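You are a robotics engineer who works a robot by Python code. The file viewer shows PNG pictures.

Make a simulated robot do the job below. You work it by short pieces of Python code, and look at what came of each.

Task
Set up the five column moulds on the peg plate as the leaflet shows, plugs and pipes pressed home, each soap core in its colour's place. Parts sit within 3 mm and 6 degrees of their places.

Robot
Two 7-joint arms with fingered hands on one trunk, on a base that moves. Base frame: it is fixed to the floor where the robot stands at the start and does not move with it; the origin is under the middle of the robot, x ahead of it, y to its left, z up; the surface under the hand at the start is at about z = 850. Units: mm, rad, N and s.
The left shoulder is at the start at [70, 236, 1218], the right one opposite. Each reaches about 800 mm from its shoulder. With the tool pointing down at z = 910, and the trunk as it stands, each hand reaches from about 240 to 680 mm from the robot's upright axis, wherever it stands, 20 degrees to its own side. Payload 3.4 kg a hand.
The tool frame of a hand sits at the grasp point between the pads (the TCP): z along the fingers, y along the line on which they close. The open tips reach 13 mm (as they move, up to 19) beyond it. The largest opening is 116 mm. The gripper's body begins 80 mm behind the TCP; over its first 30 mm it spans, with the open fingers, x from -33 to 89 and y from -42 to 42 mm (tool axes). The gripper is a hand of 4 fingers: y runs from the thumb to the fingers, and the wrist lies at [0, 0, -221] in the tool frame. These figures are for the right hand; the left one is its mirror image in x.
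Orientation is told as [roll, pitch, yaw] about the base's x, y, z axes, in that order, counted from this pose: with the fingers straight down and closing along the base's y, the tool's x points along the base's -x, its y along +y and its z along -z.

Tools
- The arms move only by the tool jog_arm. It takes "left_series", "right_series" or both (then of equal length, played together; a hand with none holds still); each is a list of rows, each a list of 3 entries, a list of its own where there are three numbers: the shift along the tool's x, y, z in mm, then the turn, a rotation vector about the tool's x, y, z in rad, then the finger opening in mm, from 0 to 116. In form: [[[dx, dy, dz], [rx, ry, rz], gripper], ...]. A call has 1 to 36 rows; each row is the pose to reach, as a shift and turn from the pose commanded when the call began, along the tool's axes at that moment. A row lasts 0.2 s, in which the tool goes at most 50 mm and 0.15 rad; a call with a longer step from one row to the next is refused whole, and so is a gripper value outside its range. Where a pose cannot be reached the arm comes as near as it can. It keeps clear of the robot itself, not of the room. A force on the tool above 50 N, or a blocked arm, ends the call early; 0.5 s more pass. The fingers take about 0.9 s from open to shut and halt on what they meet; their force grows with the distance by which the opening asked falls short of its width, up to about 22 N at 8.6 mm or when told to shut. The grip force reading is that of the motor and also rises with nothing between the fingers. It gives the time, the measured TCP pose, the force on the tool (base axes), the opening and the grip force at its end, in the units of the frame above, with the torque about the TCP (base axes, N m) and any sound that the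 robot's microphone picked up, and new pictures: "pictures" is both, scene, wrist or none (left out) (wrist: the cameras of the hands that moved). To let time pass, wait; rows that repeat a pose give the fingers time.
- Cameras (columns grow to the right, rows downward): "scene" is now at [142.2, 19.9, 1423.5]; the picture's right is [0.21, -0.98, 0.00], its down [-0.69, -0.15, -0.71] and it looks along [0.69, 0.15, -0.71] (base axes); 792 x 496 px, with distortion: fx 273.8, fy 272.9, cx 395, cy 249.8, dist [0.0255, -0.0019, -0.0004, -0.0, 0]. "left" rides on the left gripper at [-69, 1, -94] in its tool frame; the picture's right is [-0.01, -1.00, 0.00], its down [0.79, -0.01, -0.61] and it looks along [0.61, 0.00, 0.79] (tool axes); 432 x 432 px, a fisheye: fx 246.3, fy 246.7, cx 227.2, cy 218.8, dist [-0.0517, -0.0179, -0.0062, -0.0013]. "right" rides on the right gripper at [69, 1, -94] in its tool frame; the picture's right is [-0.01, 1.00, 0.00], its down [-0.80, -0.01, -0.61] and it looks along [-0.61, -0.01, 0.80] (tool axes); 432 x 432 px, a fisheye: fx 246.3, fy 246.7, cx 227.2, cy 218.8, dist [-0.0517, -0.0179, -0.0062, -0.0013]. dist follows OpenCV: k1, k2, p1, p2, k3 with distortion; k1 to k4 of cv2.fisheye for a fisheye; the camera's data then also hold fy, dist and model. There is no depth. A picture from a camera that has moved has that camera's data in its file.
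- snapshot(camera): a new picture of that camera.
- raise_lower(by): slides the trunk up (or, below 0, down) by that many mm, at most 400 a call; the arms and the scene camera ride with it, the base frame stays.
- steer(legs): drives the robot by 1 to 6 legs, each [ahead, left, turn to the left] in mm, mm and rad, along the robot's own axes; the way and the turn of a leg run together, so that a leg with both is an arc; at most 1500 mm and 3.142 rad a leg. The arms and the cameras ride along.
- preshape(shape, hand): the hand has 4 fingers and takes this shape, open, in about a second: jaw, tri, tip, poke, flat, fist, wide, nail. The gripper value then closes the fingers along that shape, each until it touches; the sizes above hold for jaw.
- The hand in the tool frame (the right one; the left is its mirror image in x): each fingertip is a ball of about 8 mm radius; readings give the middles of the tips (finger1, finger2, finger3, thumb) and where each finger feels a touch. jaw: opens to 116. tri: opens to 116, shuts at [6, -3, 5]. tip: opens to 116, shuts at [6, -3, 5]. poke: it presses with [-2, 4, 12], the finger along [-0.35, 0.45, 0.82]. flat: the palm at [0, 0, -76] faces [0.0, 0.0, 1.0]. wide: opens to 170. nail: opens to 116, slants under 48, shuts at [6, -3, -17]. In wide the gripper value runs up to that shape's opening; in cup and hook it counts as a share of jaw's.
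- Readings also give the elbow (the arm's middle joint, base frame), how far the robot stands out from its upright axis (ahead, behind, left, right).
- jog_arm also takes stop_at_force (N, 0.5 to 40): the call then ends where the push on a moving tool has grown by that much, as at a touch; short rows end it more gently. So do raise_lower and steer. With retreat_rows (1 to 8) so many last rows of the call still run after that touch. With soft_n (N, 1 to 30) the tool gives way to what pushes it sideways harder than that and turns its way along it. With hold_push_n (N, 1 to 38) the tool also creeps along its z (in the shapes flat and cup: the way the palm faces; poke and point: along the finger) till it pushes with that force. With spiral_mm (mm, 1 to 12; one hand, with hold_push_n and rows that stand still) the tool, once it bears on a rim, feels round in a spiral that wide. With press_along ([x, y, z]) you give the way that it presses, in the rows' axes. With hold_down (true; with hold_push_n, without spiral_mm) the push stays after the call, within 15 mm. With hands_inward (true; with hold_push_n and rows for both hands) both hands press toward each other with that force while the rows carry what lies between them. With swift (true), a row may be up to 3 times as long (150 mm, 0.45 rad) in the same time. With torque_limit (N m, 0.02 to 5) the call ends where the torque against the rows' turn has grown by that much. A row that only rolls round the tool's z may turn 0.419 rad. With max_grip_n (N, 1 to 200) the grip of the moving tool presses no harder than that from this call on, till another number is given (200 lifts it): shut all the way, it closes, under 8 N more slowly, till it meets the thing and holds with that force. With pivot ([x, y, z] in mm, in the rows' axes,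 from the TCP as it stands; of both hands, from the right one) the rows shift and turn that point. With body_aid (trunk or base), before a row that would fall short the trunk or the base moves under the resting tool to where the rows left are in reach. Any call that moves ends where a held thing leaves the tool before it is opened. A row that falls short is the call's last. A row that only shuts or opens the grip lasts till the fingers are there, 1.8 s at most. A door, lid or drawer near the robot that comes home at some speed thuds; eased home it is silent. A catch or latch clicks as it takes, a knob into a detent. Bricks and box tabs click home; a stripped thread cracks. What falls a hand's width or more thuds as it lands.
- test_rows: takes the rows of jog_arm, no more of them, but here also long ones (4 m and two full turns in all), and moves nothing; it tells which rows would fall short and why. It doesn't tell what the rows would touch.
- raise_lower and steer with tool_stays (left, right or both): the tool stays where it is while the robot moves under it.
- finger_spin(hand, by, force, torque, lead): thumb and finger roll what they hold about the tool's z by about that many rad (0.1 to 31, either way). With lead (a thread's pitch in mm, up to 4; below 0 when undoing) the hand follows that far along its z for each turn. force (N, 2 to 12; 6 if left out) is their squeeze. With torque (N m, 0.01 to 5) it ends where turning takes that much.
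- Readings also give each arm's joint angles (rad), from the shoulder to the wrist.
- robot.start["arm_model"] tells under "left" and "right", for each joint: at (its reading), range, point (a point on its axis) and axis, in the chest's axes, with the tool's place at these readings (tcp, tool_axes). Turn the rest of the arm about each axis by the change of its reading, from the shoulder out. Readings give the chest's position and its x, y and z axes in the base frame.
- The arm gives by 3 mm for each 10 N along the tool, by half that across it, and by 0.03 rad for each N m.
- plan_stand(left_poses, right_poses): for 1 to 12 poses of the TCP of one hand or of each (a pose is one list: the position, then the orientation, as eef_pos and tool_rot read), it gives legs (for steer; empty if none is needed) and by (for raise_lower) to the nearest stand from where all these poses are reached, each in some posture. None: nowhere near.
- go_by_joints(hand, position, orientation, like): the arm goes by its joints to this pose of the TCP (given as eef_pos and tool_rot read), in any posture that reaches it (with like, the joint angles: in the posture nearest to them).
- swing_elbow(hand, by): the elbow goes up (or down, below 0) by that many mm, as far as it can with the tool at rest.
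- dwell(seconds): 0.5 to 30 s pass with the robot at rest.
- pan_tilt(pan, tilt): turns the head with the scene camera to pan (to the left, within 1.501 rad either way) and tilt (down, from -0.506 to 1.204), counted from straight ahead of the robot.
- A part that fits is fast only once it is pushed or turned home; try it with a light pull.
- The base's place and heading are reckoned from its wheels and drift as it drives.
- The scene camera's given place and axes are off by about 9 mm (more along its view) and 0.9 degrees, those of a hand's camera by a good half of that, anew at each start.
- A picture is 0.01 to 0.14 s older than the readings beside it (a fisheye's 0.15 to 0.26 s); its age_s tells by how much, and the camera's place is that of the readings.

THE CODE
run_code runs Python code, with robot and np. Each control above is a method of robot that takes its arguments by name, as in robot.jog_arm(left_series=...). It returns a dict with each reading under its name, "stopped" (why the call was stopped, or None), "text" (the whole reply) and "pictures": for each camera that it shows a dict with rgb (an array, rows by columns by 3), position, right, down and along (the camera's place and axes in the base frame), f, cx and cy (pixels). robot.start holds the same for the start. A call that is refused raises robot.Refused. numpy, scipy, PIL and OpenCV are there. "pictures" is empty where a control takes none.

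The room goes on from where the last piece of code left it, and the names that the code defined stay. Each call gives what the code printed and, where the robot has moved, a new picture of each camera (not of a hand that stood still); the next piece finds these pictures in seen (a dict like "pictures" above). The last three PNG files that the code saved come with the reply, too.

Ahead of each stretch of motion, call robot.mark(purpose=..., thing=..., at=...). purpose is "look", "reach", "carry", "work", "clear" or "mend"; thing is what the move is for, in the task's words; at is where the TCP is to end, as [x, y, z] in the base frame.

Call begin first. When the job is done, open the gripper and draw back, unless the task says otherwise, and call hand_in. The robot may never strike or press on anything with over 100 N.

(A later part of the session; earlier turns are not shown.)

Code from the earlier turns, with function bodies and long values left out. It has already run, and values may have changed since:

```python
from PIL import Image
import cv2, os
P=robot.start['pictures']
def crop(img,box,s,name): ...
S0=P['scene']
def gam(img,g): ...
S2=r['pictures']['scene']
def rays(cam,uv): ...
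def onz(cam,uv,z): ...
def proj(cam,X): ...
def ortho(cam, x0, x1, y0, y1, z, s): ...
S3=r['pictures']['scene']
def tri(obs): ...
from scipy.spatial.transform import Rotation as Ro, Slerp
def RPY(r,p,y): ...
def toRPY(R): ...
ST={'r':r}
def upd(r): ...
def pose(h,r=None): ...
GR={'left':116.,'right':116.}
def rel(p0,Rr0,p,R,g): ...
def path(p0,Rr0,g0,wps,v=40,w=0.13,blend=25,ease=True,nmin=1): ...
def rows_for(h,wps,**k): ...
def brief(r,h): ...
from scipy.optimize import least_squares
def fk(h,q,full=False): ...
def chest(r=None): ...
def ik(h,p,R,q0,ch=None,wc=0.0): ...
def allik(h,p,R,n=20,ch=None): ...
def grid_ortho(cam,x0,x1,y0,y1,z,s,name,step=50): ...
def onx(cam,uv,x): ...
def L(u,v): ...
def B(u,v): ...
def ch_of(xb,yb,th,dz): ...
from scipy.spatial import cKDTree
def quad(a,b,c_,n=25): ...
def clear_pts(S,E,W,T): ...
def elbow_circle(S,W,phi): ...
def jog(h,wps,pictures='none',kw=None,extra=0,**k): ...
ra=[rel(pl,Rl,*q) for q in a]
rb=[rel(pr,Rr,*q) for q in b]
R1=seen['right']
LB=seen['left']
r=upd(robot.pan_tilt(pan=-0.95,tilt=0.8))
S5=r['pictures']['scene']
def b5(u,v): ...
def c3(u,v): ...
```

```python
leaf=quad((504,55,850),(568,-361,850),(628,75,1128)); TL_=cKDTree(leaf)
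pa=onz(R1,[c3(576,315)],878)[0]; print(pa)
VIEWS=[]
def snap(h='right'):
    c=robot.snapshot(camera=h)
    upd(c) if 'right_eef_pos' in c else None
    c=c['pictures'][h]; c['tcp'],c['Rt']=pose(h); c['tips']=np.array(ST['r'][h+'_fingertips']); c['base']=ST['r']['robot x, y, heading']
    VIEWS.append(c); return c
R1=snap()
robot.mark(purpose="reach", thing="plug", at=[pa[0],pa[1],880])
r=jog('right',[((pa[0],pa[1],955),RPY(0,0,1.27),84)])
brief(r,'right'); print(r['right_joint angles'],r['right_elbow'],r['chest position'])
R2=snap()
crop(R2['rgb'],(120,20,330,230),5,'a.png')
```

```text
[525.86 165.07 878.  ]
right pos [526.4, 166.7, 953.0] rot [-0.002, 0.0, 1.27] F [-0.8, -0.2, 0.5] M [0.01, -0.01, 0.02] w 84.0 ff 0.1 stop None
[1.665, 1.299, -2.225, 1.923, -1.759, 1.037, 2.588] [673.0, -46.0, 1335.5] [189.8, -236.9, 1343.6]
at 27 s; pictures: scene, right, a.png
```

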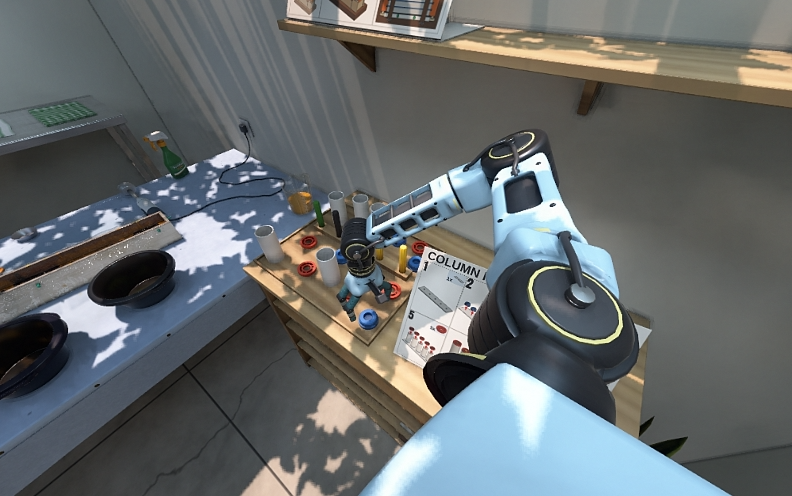

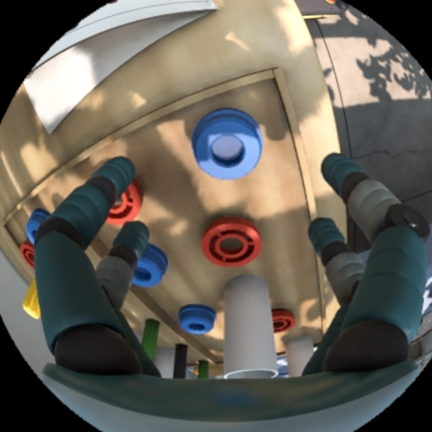

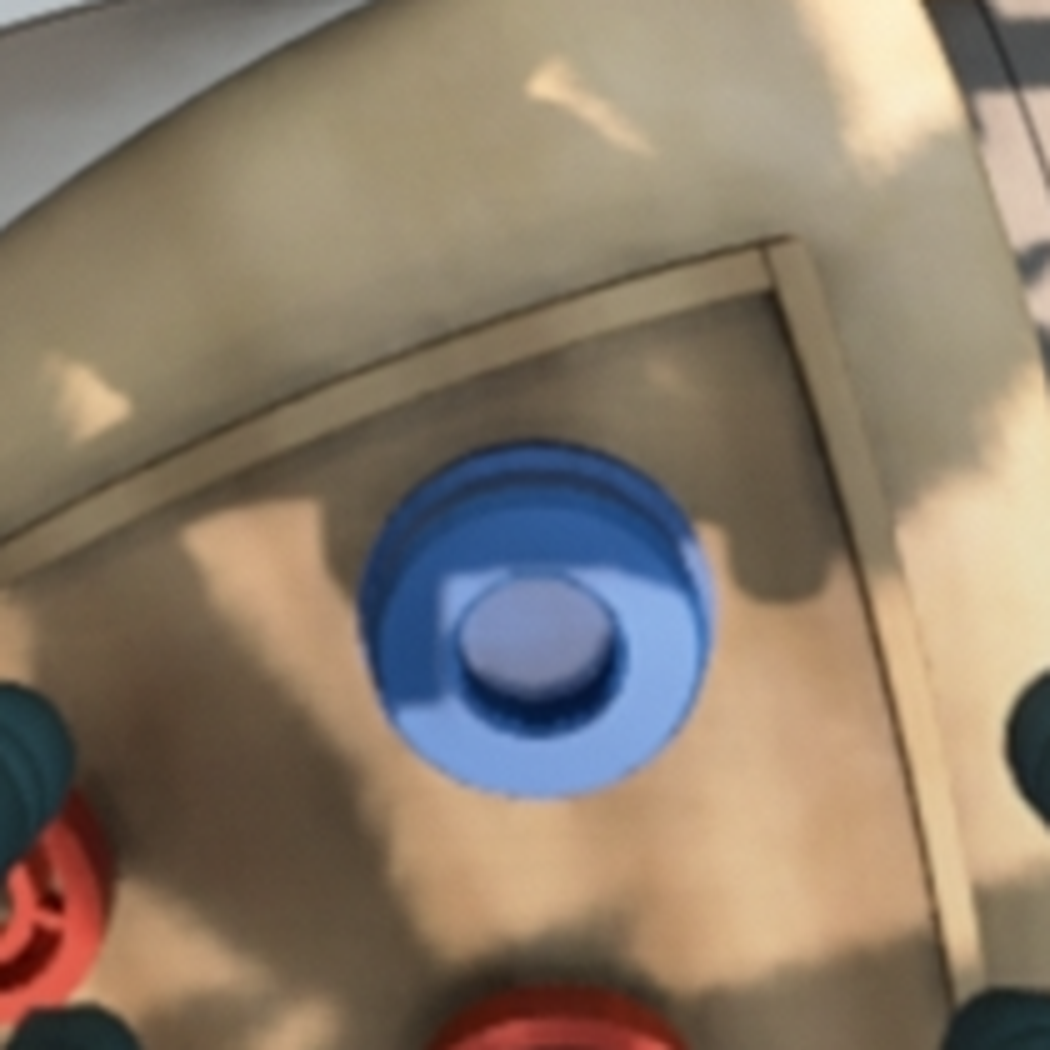

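```python
from scipy.ndimage import map_coordinates, gaussian_filter1d
def patch(cam,c,z,half=45,s=6,g=1.0):
    im=ortho(cam,c[0]-half,c[0]+half,c[1]-half,c[1]+half,z,s)
    return gam(im,g).copy()
def pxy(c,half,s,p): return (int(round((c[1]+half-p[1])*s*16)),int(round((c[0]+half-p[0])*s*16)))
def samp(cam,X):
    uv=proj(cam,X.reshape(-1,3)); im=cam['rgb'].astype(float)
    return np.stack([map_coordinates(im[...,k],[uv[:,1],uv[:,0]],order=1,mode='nearest') for k in range(3)],1).reshape(X.shape[:-1]+(3,))
def chan(v,kind):
    R_,G_,B_=v[...,0],v[...,1],v[...,2]; s=R_+G_+B_+30
    return {'blue':(B_-R_)/s*300,'red':(R_-G_)/s*300,'lum':np.log(s)*100,'lin':s/3,'white':(B_-R_)/s*300,'green':(2*G_-R_-B_)/s*300,'yellow':((R_+G_)/2-B_)/s*300}[kind]
def edgepts(cam,c,z,r0,kind,sign=0,win=2.5,ang=None):
    ang=np.radians(np.arange(0,360,6)) if ang is None else np.radians(ang)
    rr=np.arange(r0-win-1,r0+win+1,0.1)
    X=np.stack([c[0]+np.outer(np.cos(ang),rr),c[1]+np.outer(np.sin(ang),rr),np.full((len(ang),len(rr)),z)],-1)
    v=samp(cam,X)
    if kind=='rgb': g=np.linalg.norm(gaussian_filter1d(np.log(v+15)*100,4,axis=1,order=1),axis=2)
    else:
        g=gaussian_filter1d(chan(v,kind),4,axis=1,order=1); g=np.abs(g) if sign==0 else g*sign
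    g=g[:,10:-10]; k=g.argmax(1); w=g.max(1)*10; ok=(k>0)&(k<g.shape[1]-1)
    return X[np.arange(len(ang)),k+10][ok],w[ok]
def circfit(Pts,c,r0,fixr=False,fs=0.25):
    f=lambda p:np.hypot(Pts[:,0]-p[0],Pts[:,1]-p[1])-(r0 if fixr else p[2])
    s=least_squares(f,[c[0],c[1],r0],loss='cauchy',f_scale=fs)
    return s.x,float(np.median(np.abs(s.fun))),float(np.mean(np.abs(s.fun)<0.5))
def circle(cam,c,z,r0,kind,sign=0,wins=(3,1.5),ang=None,fixr=False):
    x=np.array([c[0],c[1],r0],float)
    for w in wins:
        Pts,wt=edgepts(cam,x[:2],z,x[2],kind,sign,w,ang)
        x,m,fr=circfit(Pts,x[:2],x[2],fixr)
    return x,m,fr
def show(items,name,half=45,s=6,g=1.0):
    ims=[]
    for cam,c,z,circs in items:
        im=patch(cam,c,z,half,s,g)
        for q in circs:
            for a in np.radians(np.arange(0,360,10)):
                p=np.array([q[0]+q[2]*np.cos(a),q[1]+q[2]*np.sin(a),q[3] if len(q)>3 else z]); o=cam['position']
                p=o+(p-o)*(z-o[2])/(p[2]-o[2])
                cv2.circle(im,pxy(c,half,s,p),16,(255,255,0),-1,cv2.LINE_AA,4)
        ims.append(im)
    h=min(i.shape[0] for i in ims)
    Image.fromarray(np.hstack([i[:h] for i in ims])).save(name)
c2=onz(R2,[(120+541/5-.4,20+652/5-.4)],878)[0]; print(c2)
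res={}
for nm,cam,c in (('R1',R1,pa),('R2',R2,c2)):
    hole=circle(cam,c,878,12,'rgb',ang=np.arange(-20,170,5)+0)
    top=circle(cam,c,878,24,'blue',-1,ang=np.arange(0,150,4))
    print(nm,cam['position'],hole,top); res[nm]=(hole[0],top[0])
show([(R1,pa,878,res['R1']),(R2,c2,878,res['R2'])],'a.png')
```

```text
[525.05 162.4  878.  ]
R1 [ 499.2  104.5 1217.4] (array([527.94, 164.07,  11.32]), 0.19298041070618943, 0.7272727272727273) (array([528.05, 161.59,  25.93]), 0.1634778706790847, 0.9736842105263158)
R2 [ 504.7  100.  1047. ] (array([526.23, 164.92,  11.03]), 0.21290793308983957, 0.7714285714285715) (array([525.48, 162.11,  24.76]), 0.10487206946942251, 1.0)
at 27 s; pictures: a.png
```

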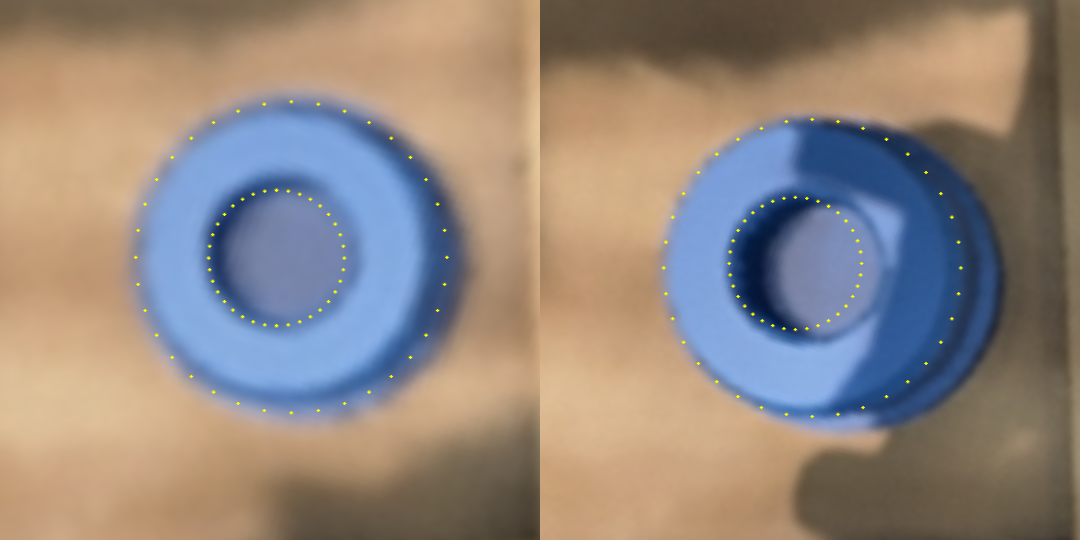

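```python
def overlay(cam,X,name,box=(0,0,432,432),s=3,g=1.0):
    im=Image.fromarray(gam(cam['rgb'],g)).crop(box); im=np.array(im.resize((int(im.width*s),int(im.height*s)),Image.BICUBIC))
    for u,v in proj(cam,X):
        cv2.circle(im,(int((u-box[0]+.5)*s*16),int((v-box[1]+.5)*s*16)),20,(255,255,0),-1,cv2.LINE_AA,4)
    Image.fromarray(im).save(name)
def ballring(cam,c,rad=8,n=24):
    d=c-cam['position']; d/=np.linalg.norm(d); a=np.cross(d,[0.3,0.5,0.8]); a/=np.linalg.norm(a); b=np.cross(d,a)
    t=np.linspace(0,2*np.pi,n,endpoint=False)
    return c+rad*(np.outer(np.cos(t),a)+np.outer(np.sin(t),b))
tipsw=R2['tcp']+R2['tips']@R2['Rt'].T
overlay(R2,np.concatenate([ballring(R2,t) for t in tipsw]),'a.png',(80,130,400,290),4.5,0.7)
ims=[ortho(c,470,720,90,340,860,3) for c in (R1,R2)]
Image.fromarray(np.hstack(ims)).save('b.png')
```

```text
at 27 s; pictures: a.png, b.png
```

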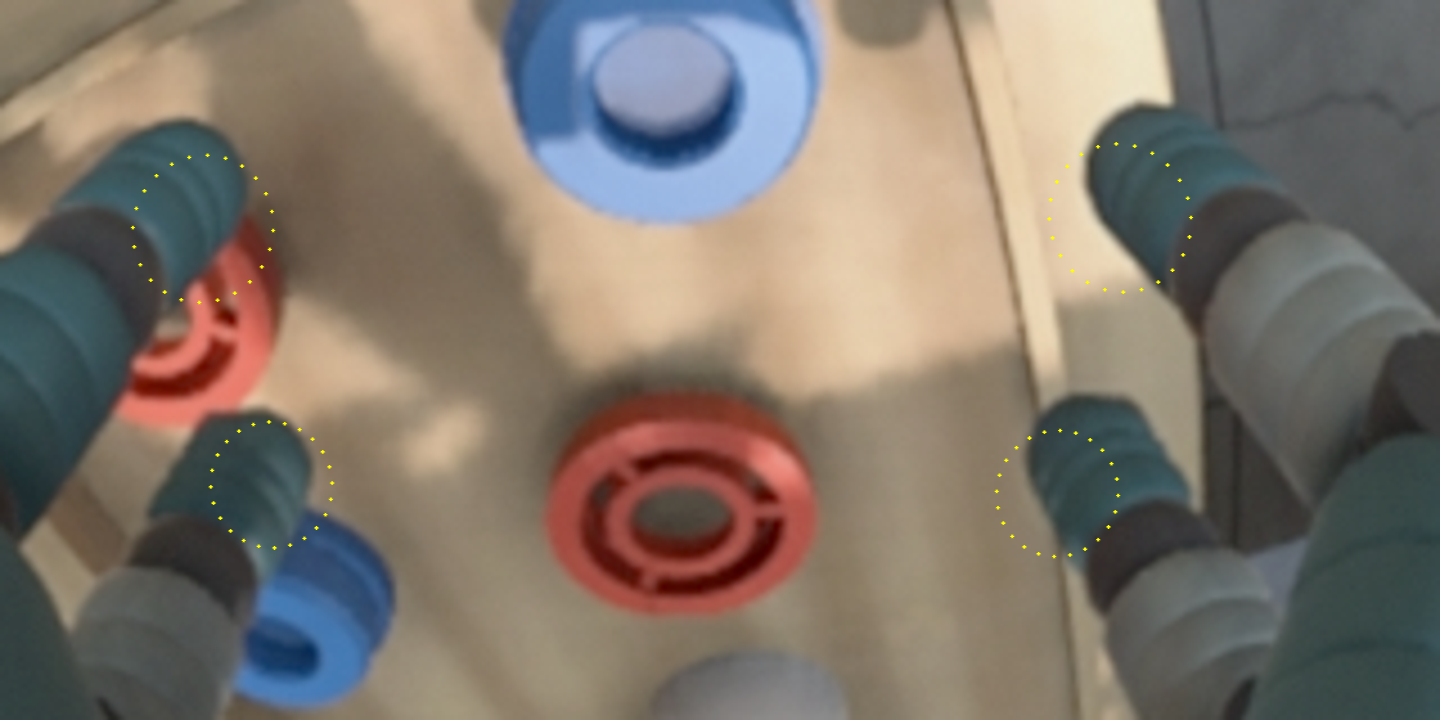

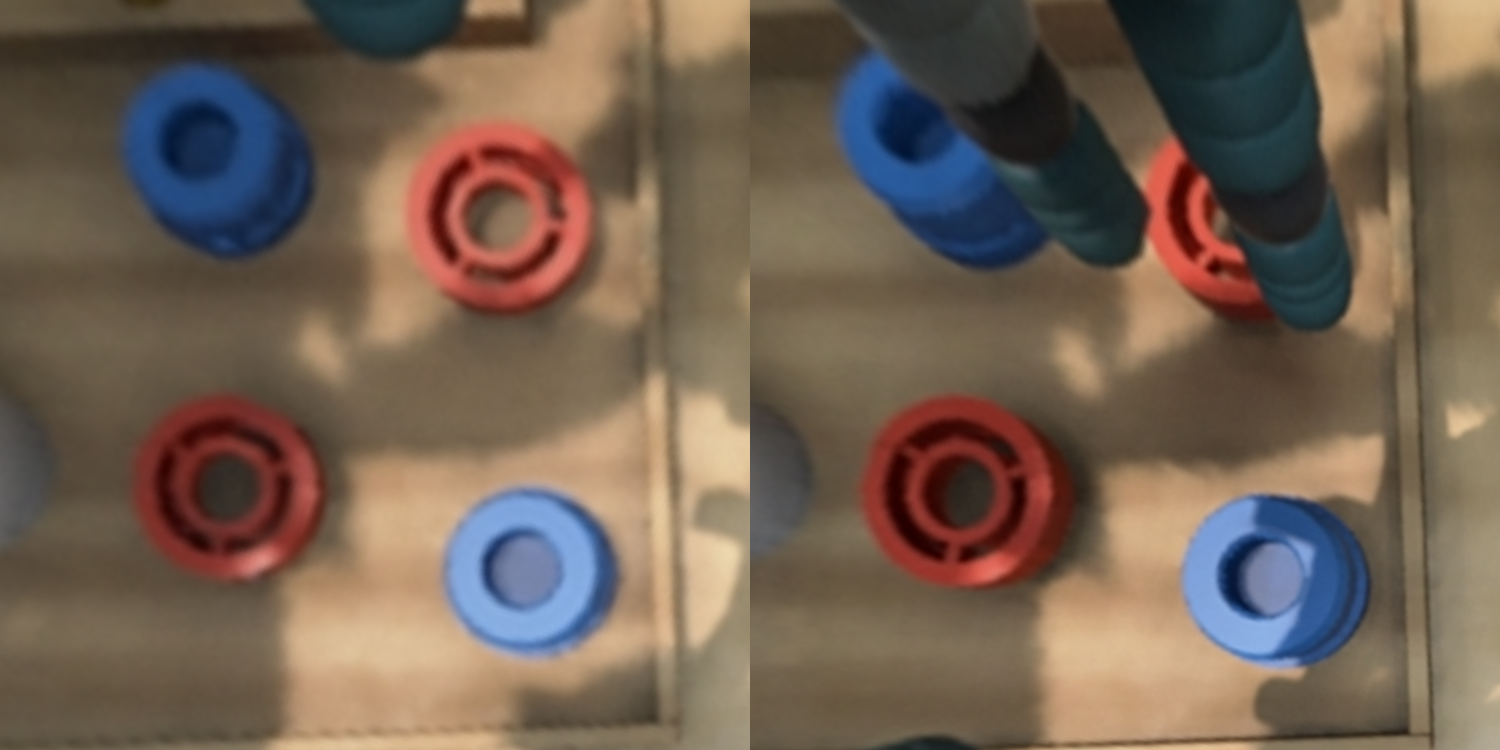

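```python
Rs_=P['right']; Rs_['tcp'],Rs_['Rt']=pose('right',robot.start); Rs_['tips']=np.array(robot.start['right_fingertips'])
def virt(cam,d,fov=0.16,n=300,g=0.6):
    d=d/np.linalg.norm(d); a=cam['right']-d*(cam['right']@d); a/=np.linalg.norm(a); b=np.cross(d,a)
    t=np.linspace(-fov,fov,n); U,V=np.meshgrid(t,t)
    X=cam['position']+100*(d+U[...,None]*a+V[...,None]*b)
    uv=proj(cam,X.reshape(-1,3)).astype(np.float32)
    return gam(cv2.remap(cam['rgb'],uv[:,0].reshape(n,n),uv[:,1].reshape(n,n),cv2.INTER_CUBIC),g).copy(),(d,a,b)
rowsim=[];VB={}
for ci,cam in enumerate((Rs_,R2)):
    ims=[]
    for k,t in enumerate(cam['tips']):
        w=cam['tcp']+cam['Rt']@t; im,VB[ci,k]=virt(cam,w-cam['position'],n=321)
        rr=8/np.linalg.norm(w-cam['position'])*1000
        cv2.circle(im,(160,160),int(rr),(255,255,0),1)
        for q in range(0,321,40): cv2.line(im,(q,0),(q,5),(255,255,255),1); cv2.line(im,(0,q),(5,q),(255,255,255),1)
        ims.append(im)
    rowsim.append(np.hstack(ims))
Image.fromarray(np.vstack(rowsim)).save('a.png')
for cam in (Rs_,R1,R2): print(cam['Rt'].T@(cam['position']-cam['tcp']),cam['Rt'].T@cam['along']*100,cam['Rt'].T@cam['right']*100)
```

```text
[ 68.2    1.52 -93.3 ] [-60.62  -0.94  79.53] [ -1.02 100.     0.41]
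[ 68.83  -0.03 -94.15] [-60.74  -0.6   79.43] [ -0.86 100.     0.09]
[ 70.13   0.78 -94.  ] [-60.55  -0.79  79.58] [ -1.01 100.     0.23]
at 27 s; pictures: a.png
```

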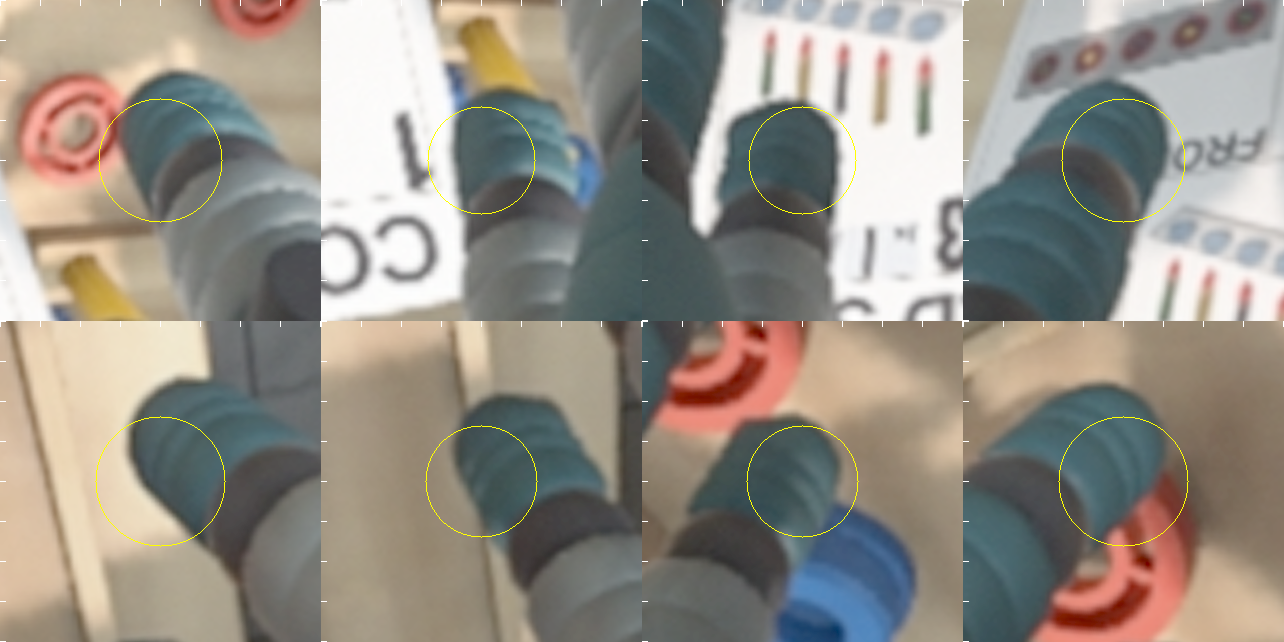

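```python
def o3(u,v,off=0): return np.array([720-v/3,340-(u-off)/3,860.])
def tri_o(pairs):
    return tri([(cam,proj(cam,[X])[0]) for cam,X in pairs])
print('tray inner corner',tri_o([(R1,o3(658,721)),(R2,o3(1409,733,750))]))
print('cap top',tri_o([(R1,o3(227,486)),(R2,o3(957,491,750))]))
print('plug b top',tri_o([(R1,o3(199,139)),(R2,o3(912,125,750))]))
# silhouette fit of a solid of revolution
def sil_pts(cam,c,zref,kind,sign,r_in,r_out,ang=None,thr=None):
    ang=np.radians(np.arange(0,360,4)) if ang is None else np.radians(ang)
    rr=np.arange(r_in,r_out,0.1)
    X=np.stack([c[0]+np.outer(np.cos(ang),rr),c[1]+np.outer(np.sin(ang),rr),np.full((len(ang),len(rr)),zref)],-1)
    v=chan(samp(cam,X),kind); g=gaussian_filter1d(v,4,axis=1,order=1)*sign
    k=g.argmax(1)
    # refine on luminance+colour edge nearby
    vv=samp(cam,X); gl=np.linalg.norm(gaussian_filter1d(vv,4,axis=1,order=1),axis=2)
    ok=(k>3)&(k<len(rr)-4)
    return X[np.arange(len(ang)),k][ok],g.max(1)[ok]*10
def sdist(cam,Pts,c,prof):
    # signed distance (in plane of Pts) to union of projected circles; prof: list of (r,z)
    o=cam['position']; zr=Pts[0,2]; d=[]
    for i in range(len(prof)-1):
        for s in np.linspace(0,1,7):
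            r_,z_=(1-s)*np.array(prof[i])+s*np.array(prof[i+1])
            k=(zr-o[2])/(z_-o[2]); cc=o[:2]+(np.array(c[:2])-o[:2])*k
            d.append(np.linalg.norm(Pts[:,:2]-cc,axis=1)-r_*k)
    return np.min(d,0)
E1,_=sil_pts(R1,pa,878,'blue',-1,18,38); E2,_=sil_pts(R2,c2,878,'blue',-1,18,38)
for z0 in (852,856,860):
  def f(p):
    prof=[(p[4],z0),(p[4],z0+5),(p[5],z0+5.1),(p[5],p[6])]
    return np.r_[sdist(R1,E1,p[0:2],prof)*0.5,sdist(R2,E2,p[2:4],prof)]
  s=least_squares(f,[527,163,525,162,27.5,24.5,878],loss='cauchy',f_scale=0.3); print(z0,s.x,np.median(np.abs(s.fun)))
```

```text
tray inner corner (array([480.5 , 118.41, 887.  ]), [1.1995228501204218, 1.1995228501204112])
cap top (array([554.33, 258.87, 872.93]), [1.5917547463946766, 1.5917547463946535])
plug b top (array([662.87, 266.2 , 878.59]), [2.1968557679111766, 2.196855767911084])
852 [528.96 163.31 525.65 162.77  27.49  25.09 876.02] 0.1616842113776249
856 [528.97 163.24 525.52 162.29  27.72  24.52 878.13] 0.16021430850305318
860 [528.65 162.68 525.15 161.11  27.28  24.24 880.93] 0.14300600104483063
at 27 s; pictures: none, as the robot has not moved
```

```python
robot.mark(purpose="reach", thing="plug", at=[525.7,164,877])
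r=jog('right',[((525.7,164,905),RPY(0,0,1.27),56),((525.7,164,877),None,56)],v=14,blend=3,kw=dict(stop_at_force=6))
brief(r,'right'); print(r['right_fingertips'],r['right_elbow'])
R3=snap()
crop(R3['rgb'],(110,100,350,300),5,'a.png')
```

```text
right pos [527.0, 162.9, 880.4] rot [0.003, 0.0, 1.271] F [-0.7, 0.1, -0.1] M [-0.01, 0.0, -0.01] w 56.4 ff 0.1 stop None
[[18.4, 36.0, 4.7], [-19.1, 36.0, 5.0], [-19.5, -36.2, 5.9], [18.9, -36.2, 4.5]] [658.6, -23.2, 1306.2]
at 30 s; pictures: scene, right, a.png
```

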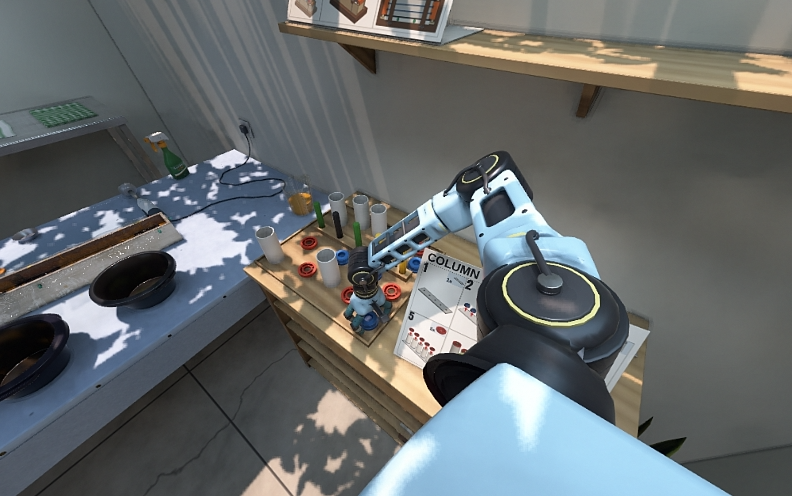

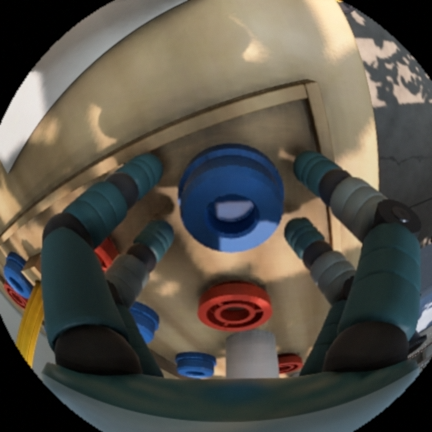

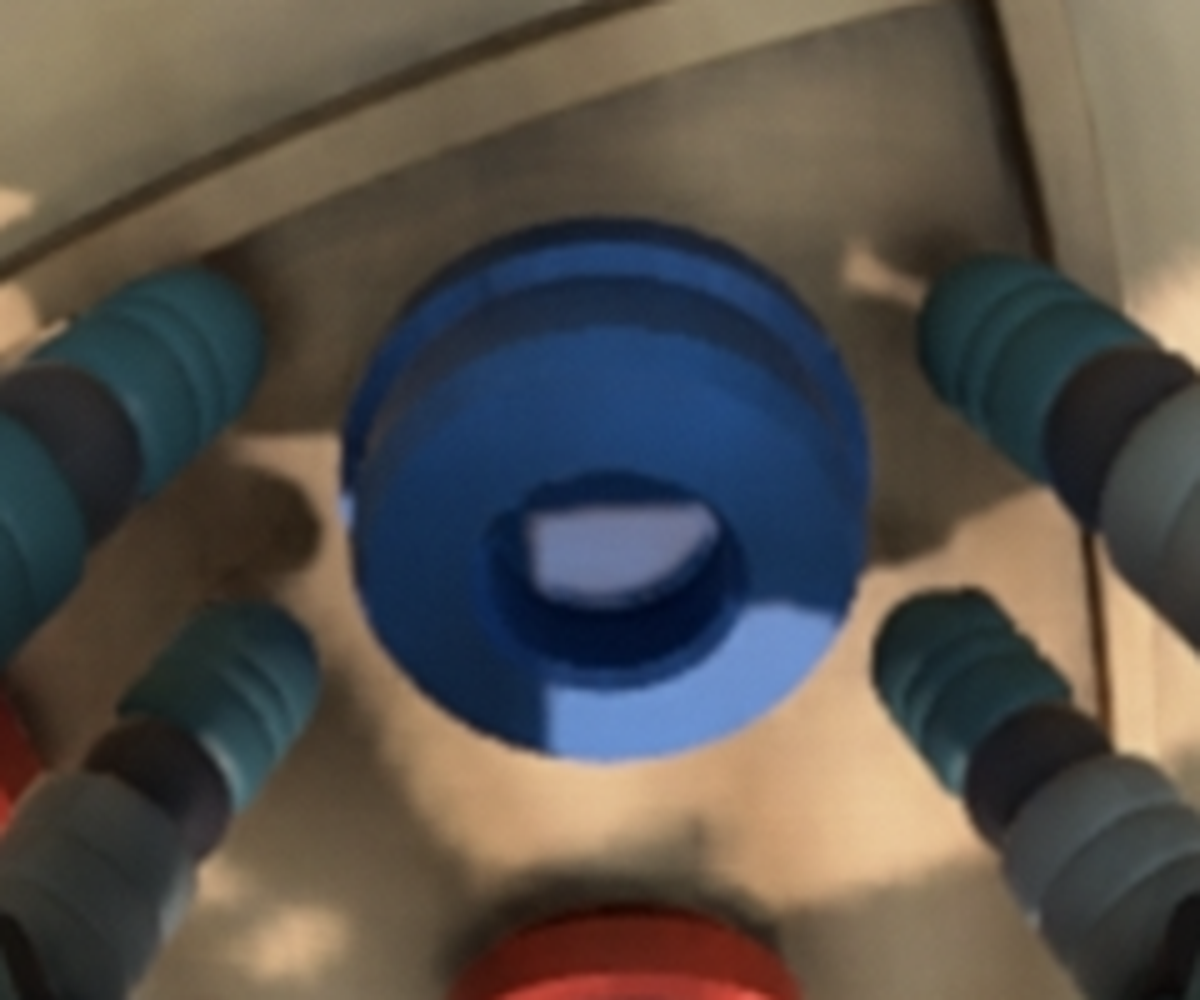

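```python
def camR(c): return np.stack([c['right'],c['down'],c['along']],1)
# nominal mount
_al=np.array([-0.6062,-0.008,0.7953]); _ri=np.array([-0.0098,1,0.0024]); _ri-=_al*(_ri@_al); _ri/=np.linalg.norm(_ri); _al/=np.linalg.norm(_al)
RM=np.stack([_ri,np.cross(_al,_ri),_al],1); TM=np.array([69,1,-94.])
def cam_tcp(c):
    U,_,Vt=np.linalg.svd(camR(c)); Rt=(U@Vt)@RM.T
    return c['position']-Rt@TM,Rt
for cam in (Rs_,R1,R2,R3):
    t,Rt=cam_tcp(cam); print(t,cam['tcp'],toRPY(Rt)*1000,toRPY(cam['Rt'])*1000)
q=np.array(ST['r']['right_joint angles']); c_,C_=chest(); t,Rt=fk('right',q); print('fk',C_@t+c_,toRPY(C_@Rt)*1000,ST['r']['robot x, y, heading'],c_)
c3_=onz(R3,[(110+618/5-.4,100+578/5-.4)],878)[0]; print(c3_)
top=circle(R3,c3_,878,24,'rgb',ang=np.arange(0,150,4)); hole=circle(R3,c3_,878,12.5,'rgb',wins=(1.2,0.8))
print(top,hole)
show([(R3,c3_,878,[top[0],hole[0]])],'a.png',half=45,s=10,g=0.7)
```

```text
[ 525.2   -53.84 1185.8 ] [ 524.4  -54.2 1186.5] [0.45 0.03 1.68] [2. 0. 2.]
[ 520.56  170.76 1123.85] [ 519.7  170.7 1123.6] [   1.55   -6.52 1271.23] [  -0.   -5. 1270.]
[526.25 165.48 952.94] [526.4 166.7 953. ] [  -1.78    0.83 1269.82] [  -2.    0. 1270.]
[526.49 163.53 879.97] [527.  162.9 880.4] [   4.87    0.36 1270.9 ] [   3.    0. 1271.]
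fk [526.49 160.74 880.27] [   5.33   -1.01 1270.09] [190.0, -235.0, 1.616] [ 189.6 -236.8 1348.1]
[524.24 166.32 878.  ]
(array([525.2 , 166.93,  23.84]), 0.1013249258349127, 1.0) (array([524.22, 166.9 ,  12.53]), 0.20046249932047377, 0.875)
at 30 s; pictures: a.png
```

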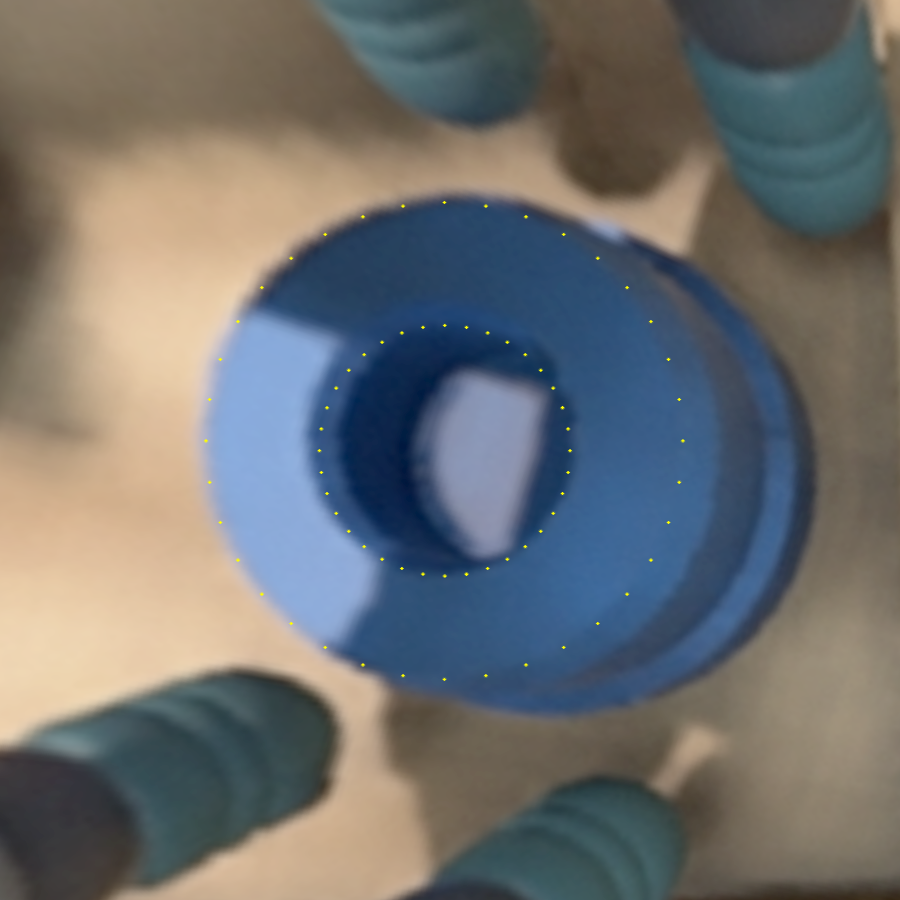

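```python
def withrot(cam,w,t=(0,0,0)):
    # w: small rotation in camera axes; t: shift in tool axes
    U,_,Vt=np.linalg.svd(camR(cam)); Rc=U@Vt; Rt=Rc@RM.T
    Rn=Rc@Ro.from_rotvec(w).as_matrix(); c=dict(cam)
    c['right'],c['down'],c['along']=Rn.T; c['position']=cam['position']+Rt@np.array(t,float); return c
def sil_model(cam,c,prof,n=90):
    # outline of the convex hull of the projected profile circles, on plane zref; returns pixel points and outward pixel normals
    o=cam['position']; zr=prof[-1][1]
    a=np.linspace(0,2*np.pi,n,endpoint=False); N=np.c_[np.cos(a),np.sin(a)]
    ks=np.array([(zr-o[2])/(z-o[2]) for r_,z in prof]); cc=o[:2]+np.outer(ks,np.array(c[:2])-o[:2]); rr=ks*np.array([p[0] for p in prof])
    sup=N@cc.T+rr; j=sup.argmax(1); Q=cc[j]+N*rr[j,None]
    X=np.c_[Q,np.full(n,zr)]; uv=proj(cam,X)
    T=proj(cam,X+np.c_[-N[:,1],N[:,0],np.zeros(n)]*0.1)-uv; T/=np.linalg.norm(T,axis=1,keepdims=True)
    Nn=np.c_[T[:,1],-T[:,0]]; out=proj(cam,X+np.c_[N,np.zeros(n)]*0.1)-uv
    Nn*=np.sign((Nn*out).sum(1))[:,None]
    return uv,Nn,X
def px_edges(cam,uv,Nn,kind,win):
    s=np.arange(-win-2,win+2.01,0.2); Q=uv[:,None,:]+s[None,:,None]*Nn[:,None,:]; im=cam['rgb'].astype(float)
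    v=np.stack([map_coordinates(im[...,k],[Q[...,1],Q[...,0]],order=1,mode='nearest') for k in range(3)],-1)
    ch=chan(v,kind); g=-gaussian_filter1d(ch,4,axis=1,order=1)[:,10:-10]; k=g.argmax(1); ok=(k>0)&(k<g.shape[1]-1)
    pts=[];keep=[]
    for i in np.where(ok)[0]:
        j=k[i]+10; a=v[i,max(j-10,0)]; b=v[i,min(j+10,len(s)-1)]
        ca,cb=chan(a,kind),chan(b,kind)
        if ca-cb<25: continue
        lo=max(j-10,0); seg=v[i,lo:j+11]**2.2; a=a**2.2; b=b**2.2
        if not LINEAR: seg=v[i,lo:j+11]; a=seg[0]; b=seg[-1]
        al=np.clip((seg-b)@(a-b)/((a-b)@(a-b)),0,1)
        pts.append(uv[i]+Nn[i]*(s[lo]+0.2*(al.sum()-0.5))); keep.append(i)
    return np.array(pts),np.array(keep)
LINEAR=False
def sres(cam,pts,c,prof):
    o=cam['position']; zr=prof[-1][1]; Pq=onz(cam,pts,zr)
    return sdist(cam,Pq,c,prof)/np.linalg.norm(Pq-o,axis=1)*246
def plugprof(z0,rf=27.5,rb=24.6,h=22,hf=4,ch=2): return [(rf,z0),(rf,z0+hf),(rb,z0+hf+.01),(rb,z0+h-ch),(rb-ch,z0+h)]
def capprof(z0,r_=30,h=12,ch=1.5): return [(r_,z0),(r_,z0+h-ch),(r_-ch,z0+h)]
def fit1(cam,c,prof,kind,wins=(8,3,2),fs=0.4,freez=False):
    x=np.array([c[0],c[1],0.])
    for w in wins:
        pf=[(a,b+x[2]) for a,b in prof]
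        uv,Nn,_=sil_model(cam,x,pf); pts,kp=px_edges(cam,uv,Nn,kind,w)
        s=least_squares(lambda p:np.r_[sres(cam,pts,p,[(a,b+p[2]) for a,b in prof]),p[2]*(0.0 if freez else 100)],x,loss='cauchy',f_scale=fs if w<5 else 1.5); x=s.x
    return x,pts,float(np.median(np.abs(s.fun)))
obs=[]
init={'pa':((525,163),'p'),'pb':((663,266),'p'),'pc':((655,390),'p'),'c1':((554,260),'c'),'c2':((646,174),'c')}
for nm,cams in (('pa',(R1,R2,R3)),('pb',(R1,)),('pc',(R1,R2,R3)),('c1',(R1,R2,R3))):
    for cam in cams:
        c,k=init[nm]; x,pts,m=fit1(cam,c,plugprof(856) if k=='p' else capprof(856),'blue' if k=='p' else 'red'); print(nm,x,len(pts),round(m,2)); obs.append((nm,cam,pts,x))
```

```text
pa [529.57 162.86   0.  ] 90 0.22
pa [525.63 163.25   0.  ] 90 0.91
pa [524.7  164.66   0.  ] 56 0.91
pb [663.72 264.58   0.  ] 90 0.33
pc [650.89 394.89   0.  ] 85 0.15
pc [647.95 395.06   0.  ] 70 0.17
pc [648.45 401.85   0.  ] 73 0.35
c1 [556.85 262.39  -0.  ] 90 0.23
c1 [554.7  265.43   0.  ] 90 0.33
c1 [556.79 268.38  -0.  ] 50 0.42
at 30 s; pictures: none, as the robot has not moved
```

```python
names=['pa','pb','pc','c1']; cams=[R1,R2,R3]
def unpack(p):
    return dict(w=p[0:3]/1000,z0=p[3],pl=p[4:9],cp=p[9:11],pos={n:p[11+2*i:13+2*i] for i,n in enumerate(names)},dt=p[19:28].reshape(3,3),b=p[28])
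def prof_of(u,nm): return plugprof(u['z0'],*u['pl']) if nm[0]=='p' else capprof(u['z0'],*u['cp'])
def camof(u,cam):
    i=[id(c) for c in cams].index(id(cam)); c=withrot(cam,u['w']); c['position']=c['position']+u['dt'][i]; return c
def f(p):
    u=unpack(p); o=[]
    for nm,cam,pts,x in obs: o.append((sres(camof(u,cam),pts,u['pos'][nm],prof_of(u,nm))-u['b'])*0.6)
    return np.r_[np.concatenate(o),p[0:3]/8*0.3,u['dt'].ravel()/0.4*0.5,(p[7]-4)*0.3,(p[8]-2)*0.3,p[28]*1]
p=np.r_[0,0,0,856,27.5,24.6,22,4,2,30,12,np.concatenate([init[n][0] for n in names]),np.zeros(9),0]
for it in range(3):
    s=least_squares(f,p,loss='soft_l1',f_scale=0.3); p=s.x; u=unpack(p)
    print(u['w']*1000,u['z0'],u['pl'],u['cp'],u['pos'],u['dt'].ravel(),u['b'],np.median(np.abs(s.fun)))
    o2=[]
    for nm,cam,pts,x in obs:
        c=camof(u,cam); uv,Nn,_=sil_model(c,u['pos'][nm],prof_of(u,nm)); pts,kp=px_edges(c,uv,Nn,'blue' if nm[0]=='p' else 'red',3); o2.append((nm,cam,pts,x))
    obs=o2
c=camof(u,R3)
X=np.concatenate([sil_model(c,u['pos'][n],prof_of(u,n),48)[2] for n in names])
overlay(c,X,'a.png',(110,130,330,390),4,0.7)
```

```text
[ 0.45 -0.58  2.09] 858.4745797320685 [27.8  24.59 20.3   5.13 -0.  ] [29.62 11.13] {'pa': array([526.68, 162.31]), 'pb': array([661.65, 263.79]), 'pc': array([648.39, 392.77]), 'c1': array([555.9 , 263.44])} [-1.79 -0.01  0.37  1.32  0.52 -0.13  1.97 -1.91 -0.3 ] 0.09907859053980411 0.218174575165655
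[-2.09 14.51 13.36] 859.6652429441388 [27.45 21.79 22.06  8.47 -1.9 ] [29.29 11.46] {'pa': array([522.32, 164.49]), 'pb': array([655.86, 264.78]), 'pc': array([643.6 , 393.34]), 'c1': array([551.17, 265.57])} [ 0.05 -0.32  0.03  0.18  1.77 -0.09 -0.35 -0.05  0.05] 0.11651673010309169 0.20320155837849013
[-3.49 17.63 12.56] 860.0333684828407 [27.53 21.37 22.11  6.63 -2.05] [29.17 11.72] {'pa': array([521.82, 164.81]), 'pb': array([654.99, 265.33]), 'pc': array([642.55, 393.99]), 'c1': array([550.41, 265.71])} [ 0.14 -0.9   0.03  0.1   1.59 -0.07 -0.51 -0.01  0.04] 0.1414799257974791 0.2062026427283171
at 30 s; pictures: a.png
```

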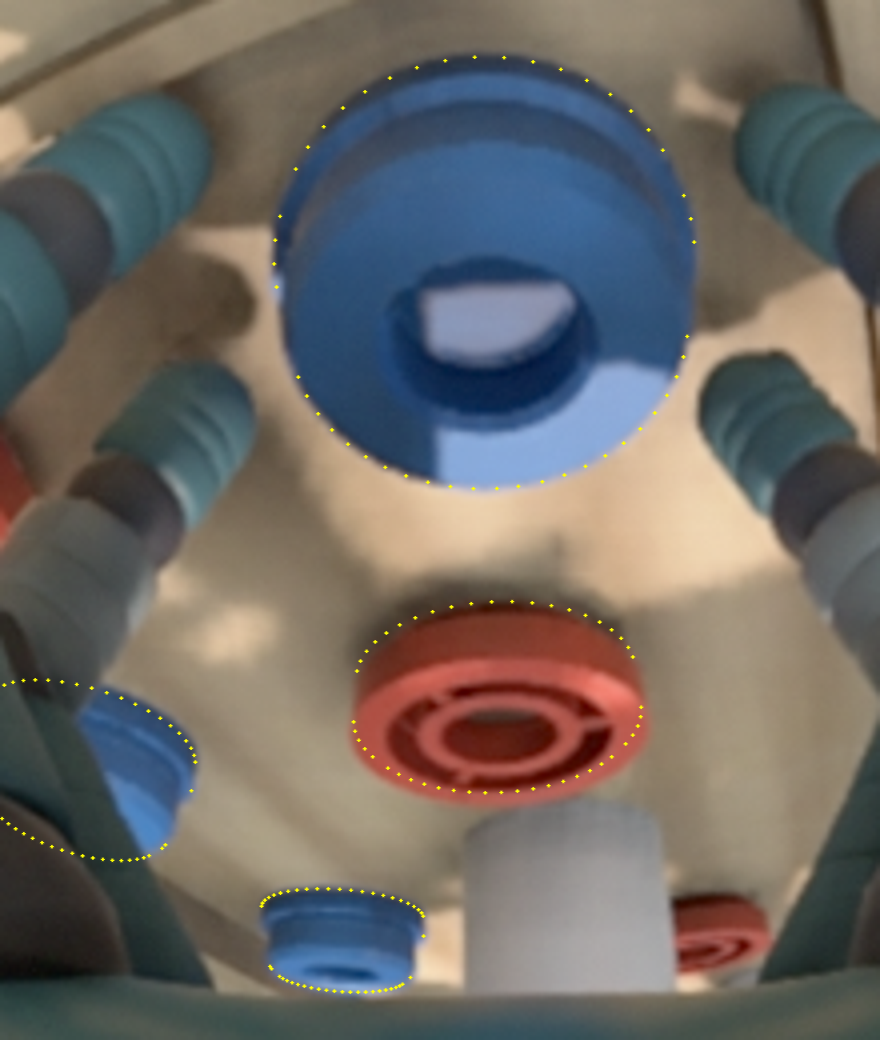

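```python
def plugprof(z0,rf=27.5,rt=23.5,h=22,hf=5,rb=24.6): return [(rf,z0),(rf,z0+hf),(rb,z0+hf+.01),(rb,z0+h-4),(rt,z0+h)]
def capprof(z0,r_=30,h=15,hb=5): return [(r_,z0+hb),(r_,z0+h-2),(r_-2,z0+h)]
def unpack(p):
    return dict(w=p[0:3]/1000,z0=p[3],pl=p[4:9],cp=np.r_[p[9:11],p[29]],pos={n:p[11+2*i:13+2*i] for i,n in enumerate(names)},dt=p[19:28].reshape(3,3),b=p[28])
def f(p):
    u=unpack(p); o=[]
    for nm,cam,pts,x in obs: o.append((sres(camof(u,cam),pts,u['pos'][nm],prof_of(u,nm))-u['b'])*0.6)
    return np.r_[np.concatenate(o),p[0:3]/8*0.3,u['dt'].ravel()/0.4*0.5,(p[7]-5)*0.3,(p[8]-24.6)*0.3,p[28]*1]
p=np.r_[0,10,5,859,27.5,23.5,22,5,24.6,30,15,523,164,657,264,645,393,552,264,np.zeros(9),0,4]; u=unpack(p)
for it,w in enumerate((6,4,3,2)):
    o2=[]
    for nm,cam,pts,x in obs:
        c=camof(u,cam); uv,Nn,_=sil_model(c,u['pos'][nm],prof_of(u,nm)); pts,kp=px_edges(c,uv,Nn,'blue' if nm[0]=='p' else 'red',w); o2.append((nm,cam,pts,x))
    obs=o2
    s=least_squares(f,p,loss='soft_l1',f_scale=0.3); p=s.x; u=unpack(p)
    print(u['w']*1000,round(u['z0'],1),u['pl'],u['cp'],np.array(list(u['pos'].values())).ravel(),u['dt'].ravel(),round(u['b'],2),round(np.median(np.abs(s.fun)),3))
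print([ (nm,round(float(np.median(np.abs(sres(camof(u,cam),pts,u['pos'][nm],prof_of(u,nm))))),2)) for nm,cam,pts,x in obs])
c=camof(u,R3)
X=np.concatenate([sil_model(c,u['pos'][n],prof_of(u,n),48)[2] for n in names])
overlay(c,X,'a.png',(110,130,330,390),4,0.7)
```

```text
[ 2.63 35.1   6.78] 857.1 [28.28 23.37 23.61  6.56 25.47] [29.41 17.72  5.49] [518.9  165.7  650.65 267.83 636.33 396.74 544.79 263.21] [ 2.15 -0.05 -0.04 -0.    1.76  0.15 -1.41 -0.3  -0.1 ] -0.36 0.154
[ 2.32 27.89  6.18] 857.4 [28.21 23.06 23.79  6.43 25.28] [29.25 18.32  5.73] [520.24 165.14 652.51 266.93 638.62 396.   546.26 262.2 ] [ 1.1  -0.02 -0.05 -0.    1.61  0.24 -0.93 -0.49 -0.14] -0.28 0.147
[ 1.24 16.33  9.5 ] 857.9 [27.94 22.46 24.18  6.45 24.95] [28.79 19.19  5.75] [522.3  164.4  655.64 265.16 642.89 394.33 548.92 260.74] [ 0.04 -0.02 -0.06  0.1   1.48  0.38 -0.15 -0.55 -0.17] -0.13 0.139
[ 0.99 12.5  13.53] 858.1 [27.91 22.03 24.62  6.65 24.76] [28.77 19.13  5.62] [522.79 164.23 656.68 264.31 644.58 393.56 549.96 260.51] [-0.03 -0.02 -0.07  0.11  1.41  0.49 -0.07 -0.54 -0.18] -0.12 0.14
[('pa', 0.12), ('pa', 0.25), ('pa', 0.2), ('pb', 0.14), ('pc', 0.35), ('pc', 0.15), ('pc', 0.39), ('c1', 0.19), ('c1', 0.25), ('c1', 0.64)]
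at 30 s; pictures: a.png
```

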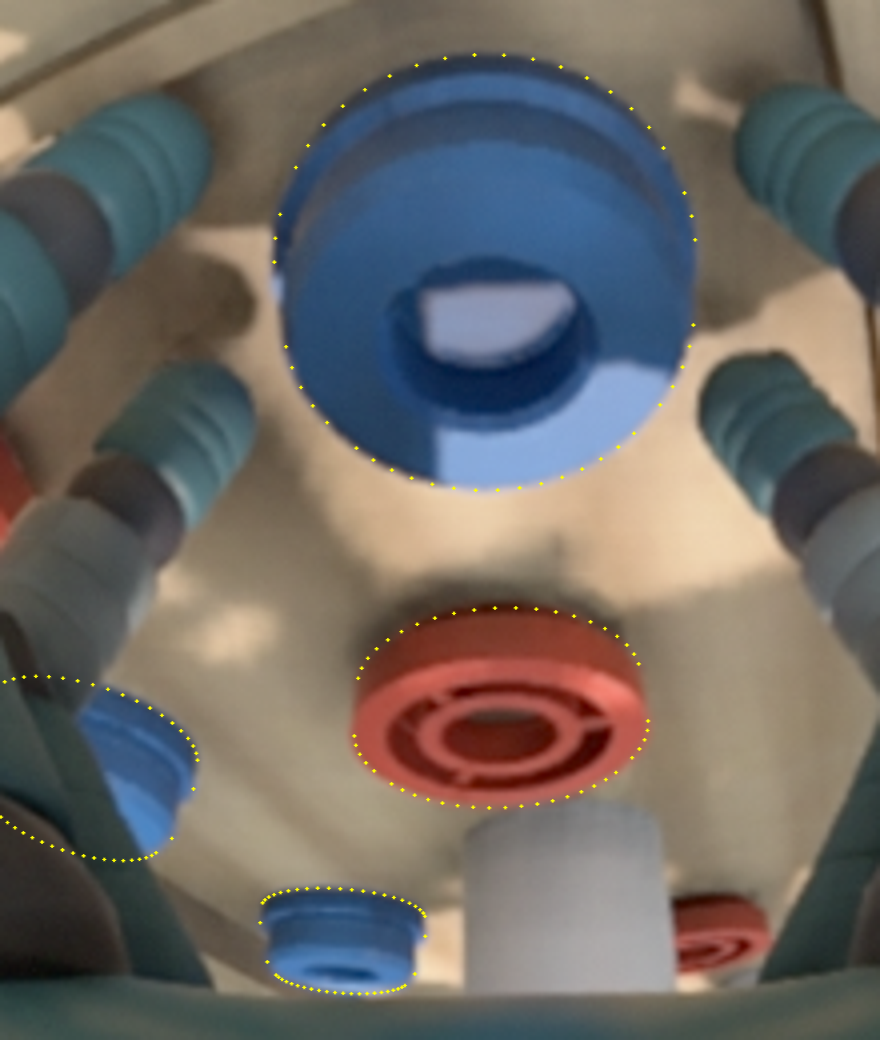

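```python
CAL={'w':np.array([1,12.5,12.])/1000,'t':np.zeros(3)}
robot.mark(purpose="reach", thing="plug", at=[526,163.5,879])
r=upd(robot.jog_arm(right_series=[[[0,1,1],[0,0,0],0]])); GR['right']=0
print(r['text'])
R4=snap()
crop(R4['rgb'],(110,100,350,300),4,'a.png')
```

```text
clock: 31.3
left_eef_pos: [-118.4, 69.3, 1215.2]
left_tool_rot: [0.003, -0.006, 1.618]
left_wrist_force: [-0.2, 0.2, 0.2]
left_moment: [0.01, 0.0, 0.03]
left_grip_width: 115.9
left_finger_force: 0.1
left_shape: jaw
left_fingertips: [[-18.9, 66.2, 4.6], [18.3, 66.4, 5.2], [19.3, -66.3, 4.4], [-19.2, -65.4, 5.1]]
left_joint angles: [1.895, 1.501, -1.553, 2.372, -1.314, 1.787, -0.674]
left_elbow: [-320.6, -148.9, 1364.5]
right_eef_pos: [525.4, 163.7, 878.1]
right_tool_rot: [0.003, 0.0, 1.271]
right_wrist_force: [0.7, 0.6, 0.3]
right_moment: [-0.04, 0.01, -0.01]
right_grip_width: 39.5
right_finger_force: 0.0
right_shape: jaw
right_fingertips: [[19.3, 27.8, 5.3], [-18.8, 29.4, 5.4], [-19.0, -29.0, 4.9], [19.4, -26.6, 4.4]]
right_touch: [-, [-14.6, 22.8, 5.0], [-14.2, -22.6, 5.5], -]
right_joint angles: [1.335, 1.169, -2.098, 1.738, -1.841, 0.859, 2.616]
right_elbow: [654.9, -24.1, 1305.7]
right joints allow a turn about the tool's z of: [0.349, -5.585]
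trunk travel left (down, up): [-852.0, 88.0]
robot x, y, heading: [190.0, -235.0, 1.616]
stands out: [439.0, 263.0, 572.0, 548.0]
chest position: [189.6, -236.8, 1348.1]
chest axes: [[-0.0488, 0.9988, -0.0019], [-0.9988, -0.0488, 0.0001], [0.0, 0.0019, 1.0]]
head pan, tilt: [-0.948, 0.799]
at 31 s; pictures: scene, right, a.png
```

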